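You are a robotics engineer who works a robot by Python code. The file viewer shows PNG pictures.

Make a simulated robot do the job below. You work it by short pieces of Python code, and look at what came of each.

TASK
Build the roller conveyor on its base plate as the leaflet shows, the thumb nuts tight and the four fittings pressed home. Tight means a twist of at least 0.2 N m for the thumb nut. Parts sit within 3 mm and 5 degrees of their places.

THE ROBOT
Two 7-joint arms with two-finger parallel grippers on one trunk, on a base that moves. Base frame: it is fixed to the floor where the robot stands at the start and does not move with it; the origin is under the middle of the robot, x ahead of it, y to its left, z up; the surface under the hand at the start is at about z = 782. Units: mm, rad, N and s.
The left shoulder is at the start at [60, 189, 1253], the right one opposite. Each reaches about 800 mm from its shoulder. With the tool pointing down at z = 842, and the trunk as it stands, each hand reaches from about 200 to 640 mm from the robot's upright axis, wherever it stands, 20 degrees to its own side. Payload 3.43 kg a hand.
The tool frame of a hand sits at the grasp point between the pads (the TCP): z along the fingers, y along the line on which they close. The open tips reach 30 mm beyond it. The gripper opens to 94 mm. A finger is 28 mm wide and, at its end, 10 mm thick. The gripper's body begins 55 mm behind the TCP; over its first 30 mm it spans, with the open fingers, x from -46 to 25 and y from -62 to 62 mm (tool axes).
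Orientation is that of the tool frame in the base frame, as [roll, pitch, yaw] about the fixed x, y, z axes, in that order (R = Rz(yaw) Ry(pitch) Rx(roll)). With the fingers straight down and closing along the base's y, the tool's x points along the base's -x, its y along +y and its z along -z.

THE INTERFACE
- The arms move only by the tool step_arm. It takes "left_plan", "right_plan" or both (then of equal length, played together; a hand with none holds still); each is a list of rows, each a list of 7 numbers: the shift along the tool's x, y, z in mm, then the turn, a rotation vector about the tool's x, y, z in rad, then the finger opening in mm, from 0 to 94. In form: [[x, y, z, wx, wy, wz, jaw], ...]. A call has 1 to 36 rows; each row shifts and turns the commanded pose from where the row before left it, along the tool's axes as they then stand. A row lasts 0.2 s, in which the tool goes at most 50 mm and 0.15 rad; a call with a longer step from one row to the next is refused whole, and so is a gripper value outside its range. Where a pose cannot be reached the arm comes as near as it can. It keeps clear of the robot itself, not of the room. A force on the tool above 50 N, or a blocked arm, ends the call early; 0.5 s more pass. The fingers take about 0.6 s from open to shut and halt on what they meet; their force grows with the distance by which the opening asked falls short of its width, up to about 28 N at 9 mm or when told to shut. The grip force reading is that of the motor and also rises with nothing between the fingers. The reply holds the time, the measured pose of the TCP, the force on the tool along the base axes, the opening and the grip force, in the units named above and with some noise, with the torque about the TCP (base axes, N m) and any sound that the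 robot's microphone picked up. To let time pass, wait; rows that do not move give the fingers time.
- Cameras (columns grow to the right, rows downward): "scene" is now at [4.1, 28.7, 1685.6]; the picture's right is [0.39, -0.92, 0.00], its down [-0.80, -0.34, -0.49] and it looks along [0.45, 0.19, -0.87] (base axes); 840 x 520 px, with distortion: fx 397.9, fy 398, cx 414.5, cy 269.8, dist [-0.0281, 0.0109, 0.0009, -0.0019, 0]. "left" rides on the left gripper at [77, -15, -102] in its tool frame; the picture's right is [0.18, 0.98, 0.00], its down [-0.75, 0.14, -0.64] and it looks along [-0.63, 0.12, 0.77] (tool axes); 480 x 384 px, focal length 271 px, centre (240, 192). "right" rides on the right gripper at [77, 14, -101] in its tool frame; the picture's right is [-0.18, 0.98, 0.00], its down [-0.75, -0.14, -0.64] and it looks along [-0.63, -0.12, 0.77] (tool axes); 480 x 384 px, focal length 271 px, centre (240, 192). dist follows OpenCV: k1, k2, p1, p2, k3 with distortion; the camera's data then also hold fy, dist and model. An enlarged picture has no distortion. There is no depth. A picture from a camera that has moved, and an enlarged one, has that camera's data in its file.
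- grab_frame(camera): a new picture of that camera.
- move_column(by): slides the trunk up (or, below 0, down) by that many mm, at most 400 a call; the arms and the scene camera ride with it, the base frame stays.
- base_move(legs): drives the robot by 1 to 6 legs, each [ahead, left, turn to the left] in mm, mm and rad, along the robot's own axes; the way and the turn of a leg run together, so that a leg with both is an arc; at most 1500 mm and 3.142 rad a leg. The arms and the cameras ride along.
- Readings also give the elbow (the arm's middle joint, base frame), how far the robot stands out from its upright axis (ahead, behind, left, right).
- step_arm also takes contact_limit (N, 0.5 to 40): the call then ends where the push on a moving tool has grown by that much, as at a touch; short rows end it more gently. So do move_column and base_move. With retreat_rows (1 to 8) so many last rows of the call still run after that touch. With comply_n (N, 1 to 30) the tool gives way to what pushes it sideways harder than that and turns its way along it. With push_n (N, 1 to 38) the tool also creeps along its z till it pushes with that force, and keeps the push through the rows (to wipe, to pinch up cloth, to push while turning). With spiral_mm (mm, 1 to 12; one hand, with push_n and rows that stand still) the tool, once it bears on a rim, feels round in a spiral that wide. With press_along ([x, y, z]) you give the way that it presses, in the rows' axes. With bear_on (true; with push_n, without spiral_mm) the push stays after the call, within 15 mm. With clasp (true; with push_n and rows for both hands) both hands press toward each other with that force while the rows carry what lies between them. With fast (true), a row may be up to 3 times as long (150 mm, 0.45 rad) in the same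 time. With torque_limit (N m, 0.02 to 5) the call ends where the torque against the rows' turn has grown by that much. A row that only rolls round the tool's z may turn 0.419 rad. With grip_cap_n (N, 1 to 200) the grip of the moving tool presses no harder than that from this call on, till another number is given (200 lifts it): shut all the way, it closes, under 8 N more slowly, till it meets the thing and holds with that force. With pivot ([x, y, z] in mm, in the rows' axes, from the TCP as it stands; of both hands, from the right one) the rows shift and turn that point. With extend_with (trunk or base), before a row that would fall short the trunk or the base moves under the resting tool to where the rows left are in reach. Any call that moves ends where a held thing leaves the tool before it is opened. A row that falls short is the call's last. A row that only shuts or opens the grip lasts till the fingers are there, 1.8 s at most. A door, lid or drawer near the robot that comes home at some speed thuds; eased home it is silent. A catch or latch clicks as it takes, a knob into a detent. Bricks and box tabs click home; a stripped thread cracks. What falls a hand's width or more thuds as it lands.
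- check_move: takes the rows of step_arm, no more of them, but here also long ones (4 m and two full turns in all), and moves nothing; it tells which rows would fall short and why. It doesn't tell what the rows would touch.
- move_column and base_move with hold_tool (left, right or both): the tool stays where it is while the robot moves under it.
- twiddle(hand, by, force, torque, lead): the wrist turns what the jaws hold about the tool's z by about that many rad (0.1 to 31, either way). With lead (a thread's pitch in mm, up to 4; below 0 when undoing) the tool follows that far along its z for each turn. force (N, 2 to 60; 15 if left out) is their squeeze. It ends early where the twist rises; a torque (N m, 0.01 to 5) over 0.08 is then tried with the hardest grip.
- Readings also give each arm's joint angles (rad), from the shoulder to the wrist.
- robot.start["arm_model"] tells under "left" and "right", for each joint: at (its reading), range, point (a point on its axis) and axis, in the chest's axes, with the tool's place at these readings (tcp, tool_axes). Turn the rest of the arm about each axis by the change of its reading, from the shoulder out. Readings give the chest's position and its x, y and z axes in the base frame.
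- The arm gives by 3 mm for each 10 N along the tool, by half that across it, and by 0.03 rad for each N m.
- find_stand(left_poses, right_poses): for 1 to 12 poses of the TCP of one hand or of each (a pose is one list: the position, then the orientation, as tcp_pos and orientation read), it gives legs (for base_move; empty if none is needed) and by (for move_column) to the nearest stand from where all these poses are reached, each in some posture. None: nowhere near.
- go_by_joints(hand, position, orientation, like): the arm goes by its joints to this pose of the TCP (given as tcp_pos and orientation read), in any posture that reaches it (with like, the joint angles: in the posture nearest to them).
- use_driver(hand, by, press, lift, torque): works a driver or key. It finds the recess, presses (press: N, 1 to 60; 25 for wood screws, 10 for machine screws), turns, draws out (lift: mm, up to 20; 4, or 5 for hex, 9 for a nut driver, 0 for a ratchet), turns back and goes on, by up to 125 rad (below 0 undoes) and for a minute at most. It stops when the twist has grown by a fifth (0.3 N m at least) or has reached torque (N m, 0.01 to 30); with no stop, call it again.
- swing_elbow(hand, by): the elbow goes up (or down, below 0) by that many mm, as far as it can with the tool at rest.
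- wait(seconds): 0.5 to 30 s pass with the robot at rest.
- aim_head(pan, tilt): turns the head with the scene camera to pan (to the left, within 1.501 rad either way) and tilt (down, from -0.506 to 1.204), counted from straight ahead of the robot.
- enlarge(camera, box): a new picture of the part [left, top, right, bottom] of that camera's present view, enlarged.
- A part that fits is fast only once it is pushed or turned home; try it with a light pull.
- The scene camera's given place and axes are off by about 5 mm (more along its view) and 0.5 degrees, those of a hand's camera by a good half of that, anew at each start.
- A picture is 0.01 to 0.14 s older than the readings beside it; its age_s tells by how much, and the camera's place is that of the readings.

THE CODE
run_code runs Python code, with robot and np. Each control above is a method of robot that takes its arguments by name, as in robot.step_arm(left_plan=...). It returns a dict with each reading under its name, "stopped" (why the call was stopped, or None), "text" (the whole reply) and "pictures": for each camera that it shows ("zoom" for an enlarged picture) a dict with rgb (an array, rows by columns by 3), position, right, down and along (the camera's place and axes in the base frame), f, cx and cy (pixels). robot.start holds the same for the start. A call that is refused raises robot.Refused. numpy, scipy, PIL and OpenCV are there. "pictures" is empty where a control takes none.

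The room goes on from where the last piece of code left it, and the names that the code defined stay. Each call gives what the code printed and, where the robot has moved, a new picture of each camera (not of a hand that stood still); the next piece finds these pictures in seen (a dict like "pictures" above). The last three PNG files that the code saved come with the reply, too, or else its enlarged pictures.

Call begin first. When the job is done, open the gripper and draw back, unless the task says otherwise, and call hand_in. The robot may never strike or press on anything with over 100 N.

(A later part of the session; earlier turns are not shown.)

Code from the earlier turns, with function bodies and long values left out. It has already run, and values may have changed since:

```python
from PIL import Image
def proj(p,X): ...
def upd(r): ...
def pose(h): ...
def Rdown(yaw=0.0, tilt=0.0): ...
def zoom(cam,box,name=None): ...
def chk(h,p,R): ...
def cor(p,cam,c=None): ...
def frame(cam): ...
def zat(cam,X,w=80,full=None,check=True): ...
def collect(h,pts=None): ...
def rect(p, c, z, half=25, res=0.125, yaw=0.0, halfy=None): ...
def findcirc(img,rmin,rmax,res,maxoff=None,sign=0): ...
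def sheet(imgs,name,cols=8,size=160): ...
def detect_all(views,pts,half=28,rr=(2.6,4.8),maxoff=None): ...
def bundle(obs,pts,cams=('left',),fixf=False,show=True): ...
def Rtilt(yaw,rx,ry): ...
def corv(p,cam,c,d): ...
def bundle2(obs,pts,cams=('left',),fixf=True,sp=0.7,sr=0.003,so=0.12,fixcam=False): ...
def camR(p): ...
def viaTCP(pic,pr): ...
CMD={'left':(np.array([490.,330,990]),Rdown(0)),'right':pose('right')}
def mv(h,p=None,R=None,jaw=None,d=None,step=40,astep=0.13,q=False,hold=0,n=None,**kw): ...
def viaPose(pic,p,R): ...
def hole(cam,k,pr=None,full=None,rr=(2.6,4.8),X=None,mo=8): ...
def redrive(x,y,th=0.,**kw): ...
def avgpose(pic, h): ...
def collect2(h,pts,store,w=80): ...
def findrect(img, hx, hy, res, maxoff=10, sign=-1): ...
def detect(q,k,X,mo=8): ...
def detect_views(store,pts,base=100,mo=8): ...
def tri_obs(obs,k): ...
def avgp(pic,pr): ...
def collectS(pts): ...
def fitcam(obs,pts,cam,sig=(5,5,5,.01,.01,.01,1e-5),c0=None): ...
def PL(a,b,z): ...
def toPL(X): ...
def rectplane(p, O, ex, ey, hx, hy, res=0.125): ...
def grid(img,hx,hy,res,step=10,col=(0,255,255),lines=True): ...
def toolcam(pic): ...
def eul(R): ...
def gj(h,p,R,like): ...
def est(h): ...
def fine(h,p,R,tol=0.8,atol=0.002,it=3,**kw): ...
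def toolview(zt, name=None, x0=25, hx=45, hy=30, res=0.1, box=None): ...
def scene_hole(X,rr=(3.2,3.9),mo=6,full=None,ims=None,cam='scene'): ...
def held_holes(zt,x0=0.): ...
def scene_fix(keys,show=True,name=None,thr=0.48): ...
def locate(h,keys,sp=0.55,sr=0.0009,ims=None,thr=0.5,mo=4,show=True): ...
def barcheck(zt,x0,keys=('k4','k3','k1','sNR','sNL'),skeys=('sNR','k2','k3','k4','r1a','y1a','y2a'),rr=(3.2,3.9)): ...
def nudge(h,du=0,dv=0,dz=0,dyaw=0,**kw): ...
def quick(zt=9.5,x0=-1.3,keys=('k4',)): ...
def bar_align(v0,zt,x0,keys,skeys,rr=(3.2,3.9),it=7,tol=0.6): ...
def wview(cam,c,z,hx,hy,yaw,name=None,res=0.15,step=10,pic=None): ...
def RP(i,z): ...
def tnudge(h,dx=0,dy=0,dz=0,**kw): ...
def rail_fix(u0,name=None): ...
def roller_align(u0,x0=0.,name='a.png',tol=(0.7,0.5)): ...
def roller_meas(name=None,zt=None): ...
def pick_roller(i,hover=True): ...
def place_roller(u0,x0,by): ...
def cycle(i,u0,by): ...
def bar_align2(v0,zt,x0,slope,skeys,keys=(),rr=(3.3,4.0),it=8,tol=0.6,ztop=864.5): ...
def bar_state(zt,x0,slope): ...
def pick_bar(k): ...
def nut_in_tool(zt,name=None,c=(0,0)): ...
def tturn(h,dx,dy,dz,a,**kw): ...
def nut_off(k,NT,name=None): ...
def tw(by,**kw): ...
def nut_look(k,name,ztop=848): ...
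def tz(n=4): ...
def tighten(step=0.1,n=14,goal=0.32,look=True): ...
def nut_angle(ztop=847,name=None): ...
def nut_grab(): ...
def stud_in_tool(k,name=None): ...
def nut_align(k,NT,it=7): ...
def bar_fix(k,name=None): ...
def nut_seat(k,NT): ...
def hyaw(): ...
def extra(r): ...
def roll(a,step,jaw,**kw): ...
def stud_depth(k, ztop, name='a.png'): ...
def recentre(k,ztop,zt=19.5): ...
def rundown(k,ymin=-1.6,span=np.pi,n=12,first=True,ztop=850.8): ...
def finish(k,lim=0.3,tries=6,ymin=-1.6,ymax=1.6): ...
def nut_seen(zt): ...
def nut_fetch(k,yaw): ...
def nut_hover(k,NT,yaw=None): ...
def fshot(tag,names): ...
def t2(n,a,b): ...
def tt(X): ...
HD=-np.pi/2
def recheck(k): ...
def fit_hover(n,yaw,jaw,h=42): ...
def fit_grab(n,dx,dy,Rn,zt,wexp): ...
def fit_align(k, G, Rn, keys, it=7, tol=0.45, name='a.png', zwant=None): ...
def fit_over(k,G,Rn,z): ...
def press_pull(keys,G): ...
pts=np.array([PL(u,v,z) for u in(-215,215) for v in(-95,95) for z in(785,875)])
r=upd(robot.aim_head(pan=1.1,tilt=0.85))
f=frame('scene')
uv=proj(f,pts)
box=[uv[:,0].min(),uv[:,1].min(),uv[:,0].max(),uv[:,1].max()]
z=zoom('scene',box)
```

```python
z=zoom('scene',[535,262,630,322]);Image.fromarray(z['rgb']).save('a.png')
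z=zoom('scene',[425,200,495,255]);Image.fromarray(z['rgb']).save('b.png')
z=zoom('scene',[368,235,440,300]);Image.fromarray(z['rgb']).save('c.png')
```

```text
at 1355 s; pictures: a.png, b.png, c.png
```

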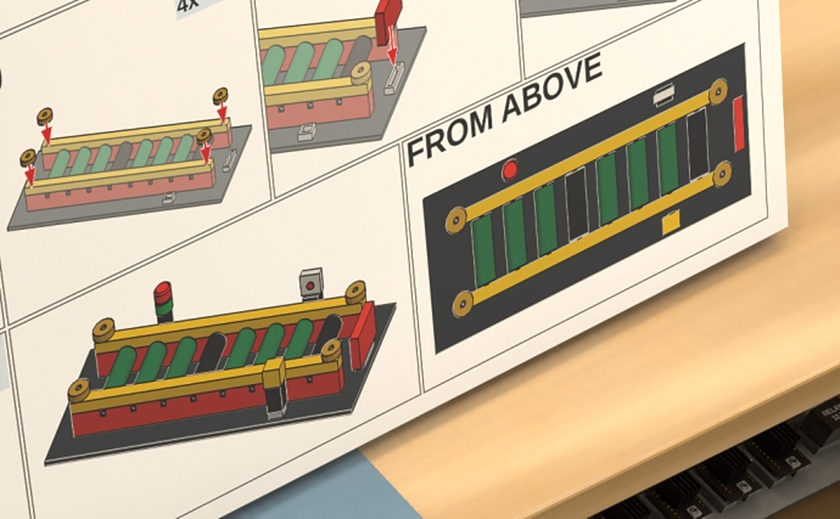

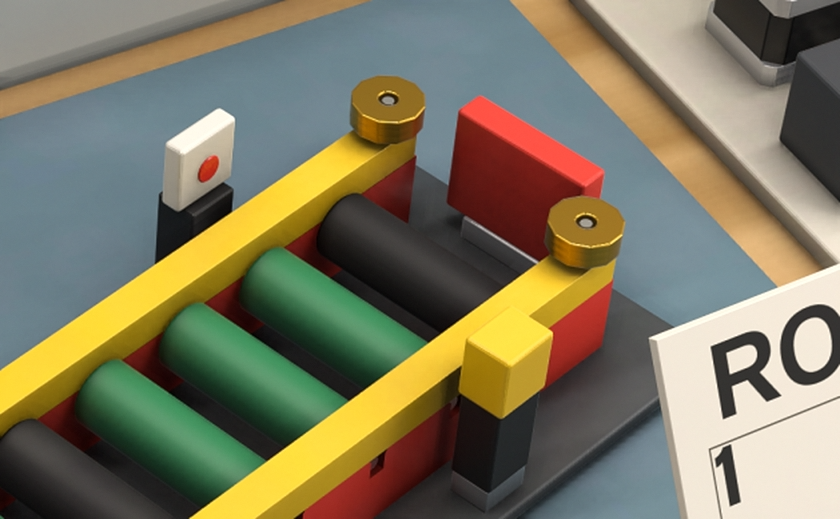

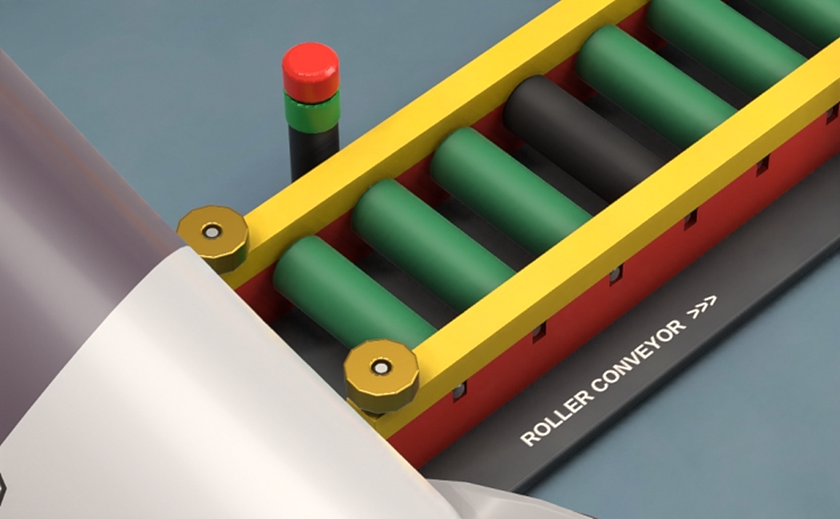

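Request:
hand_in()

```text
Handed in.
```

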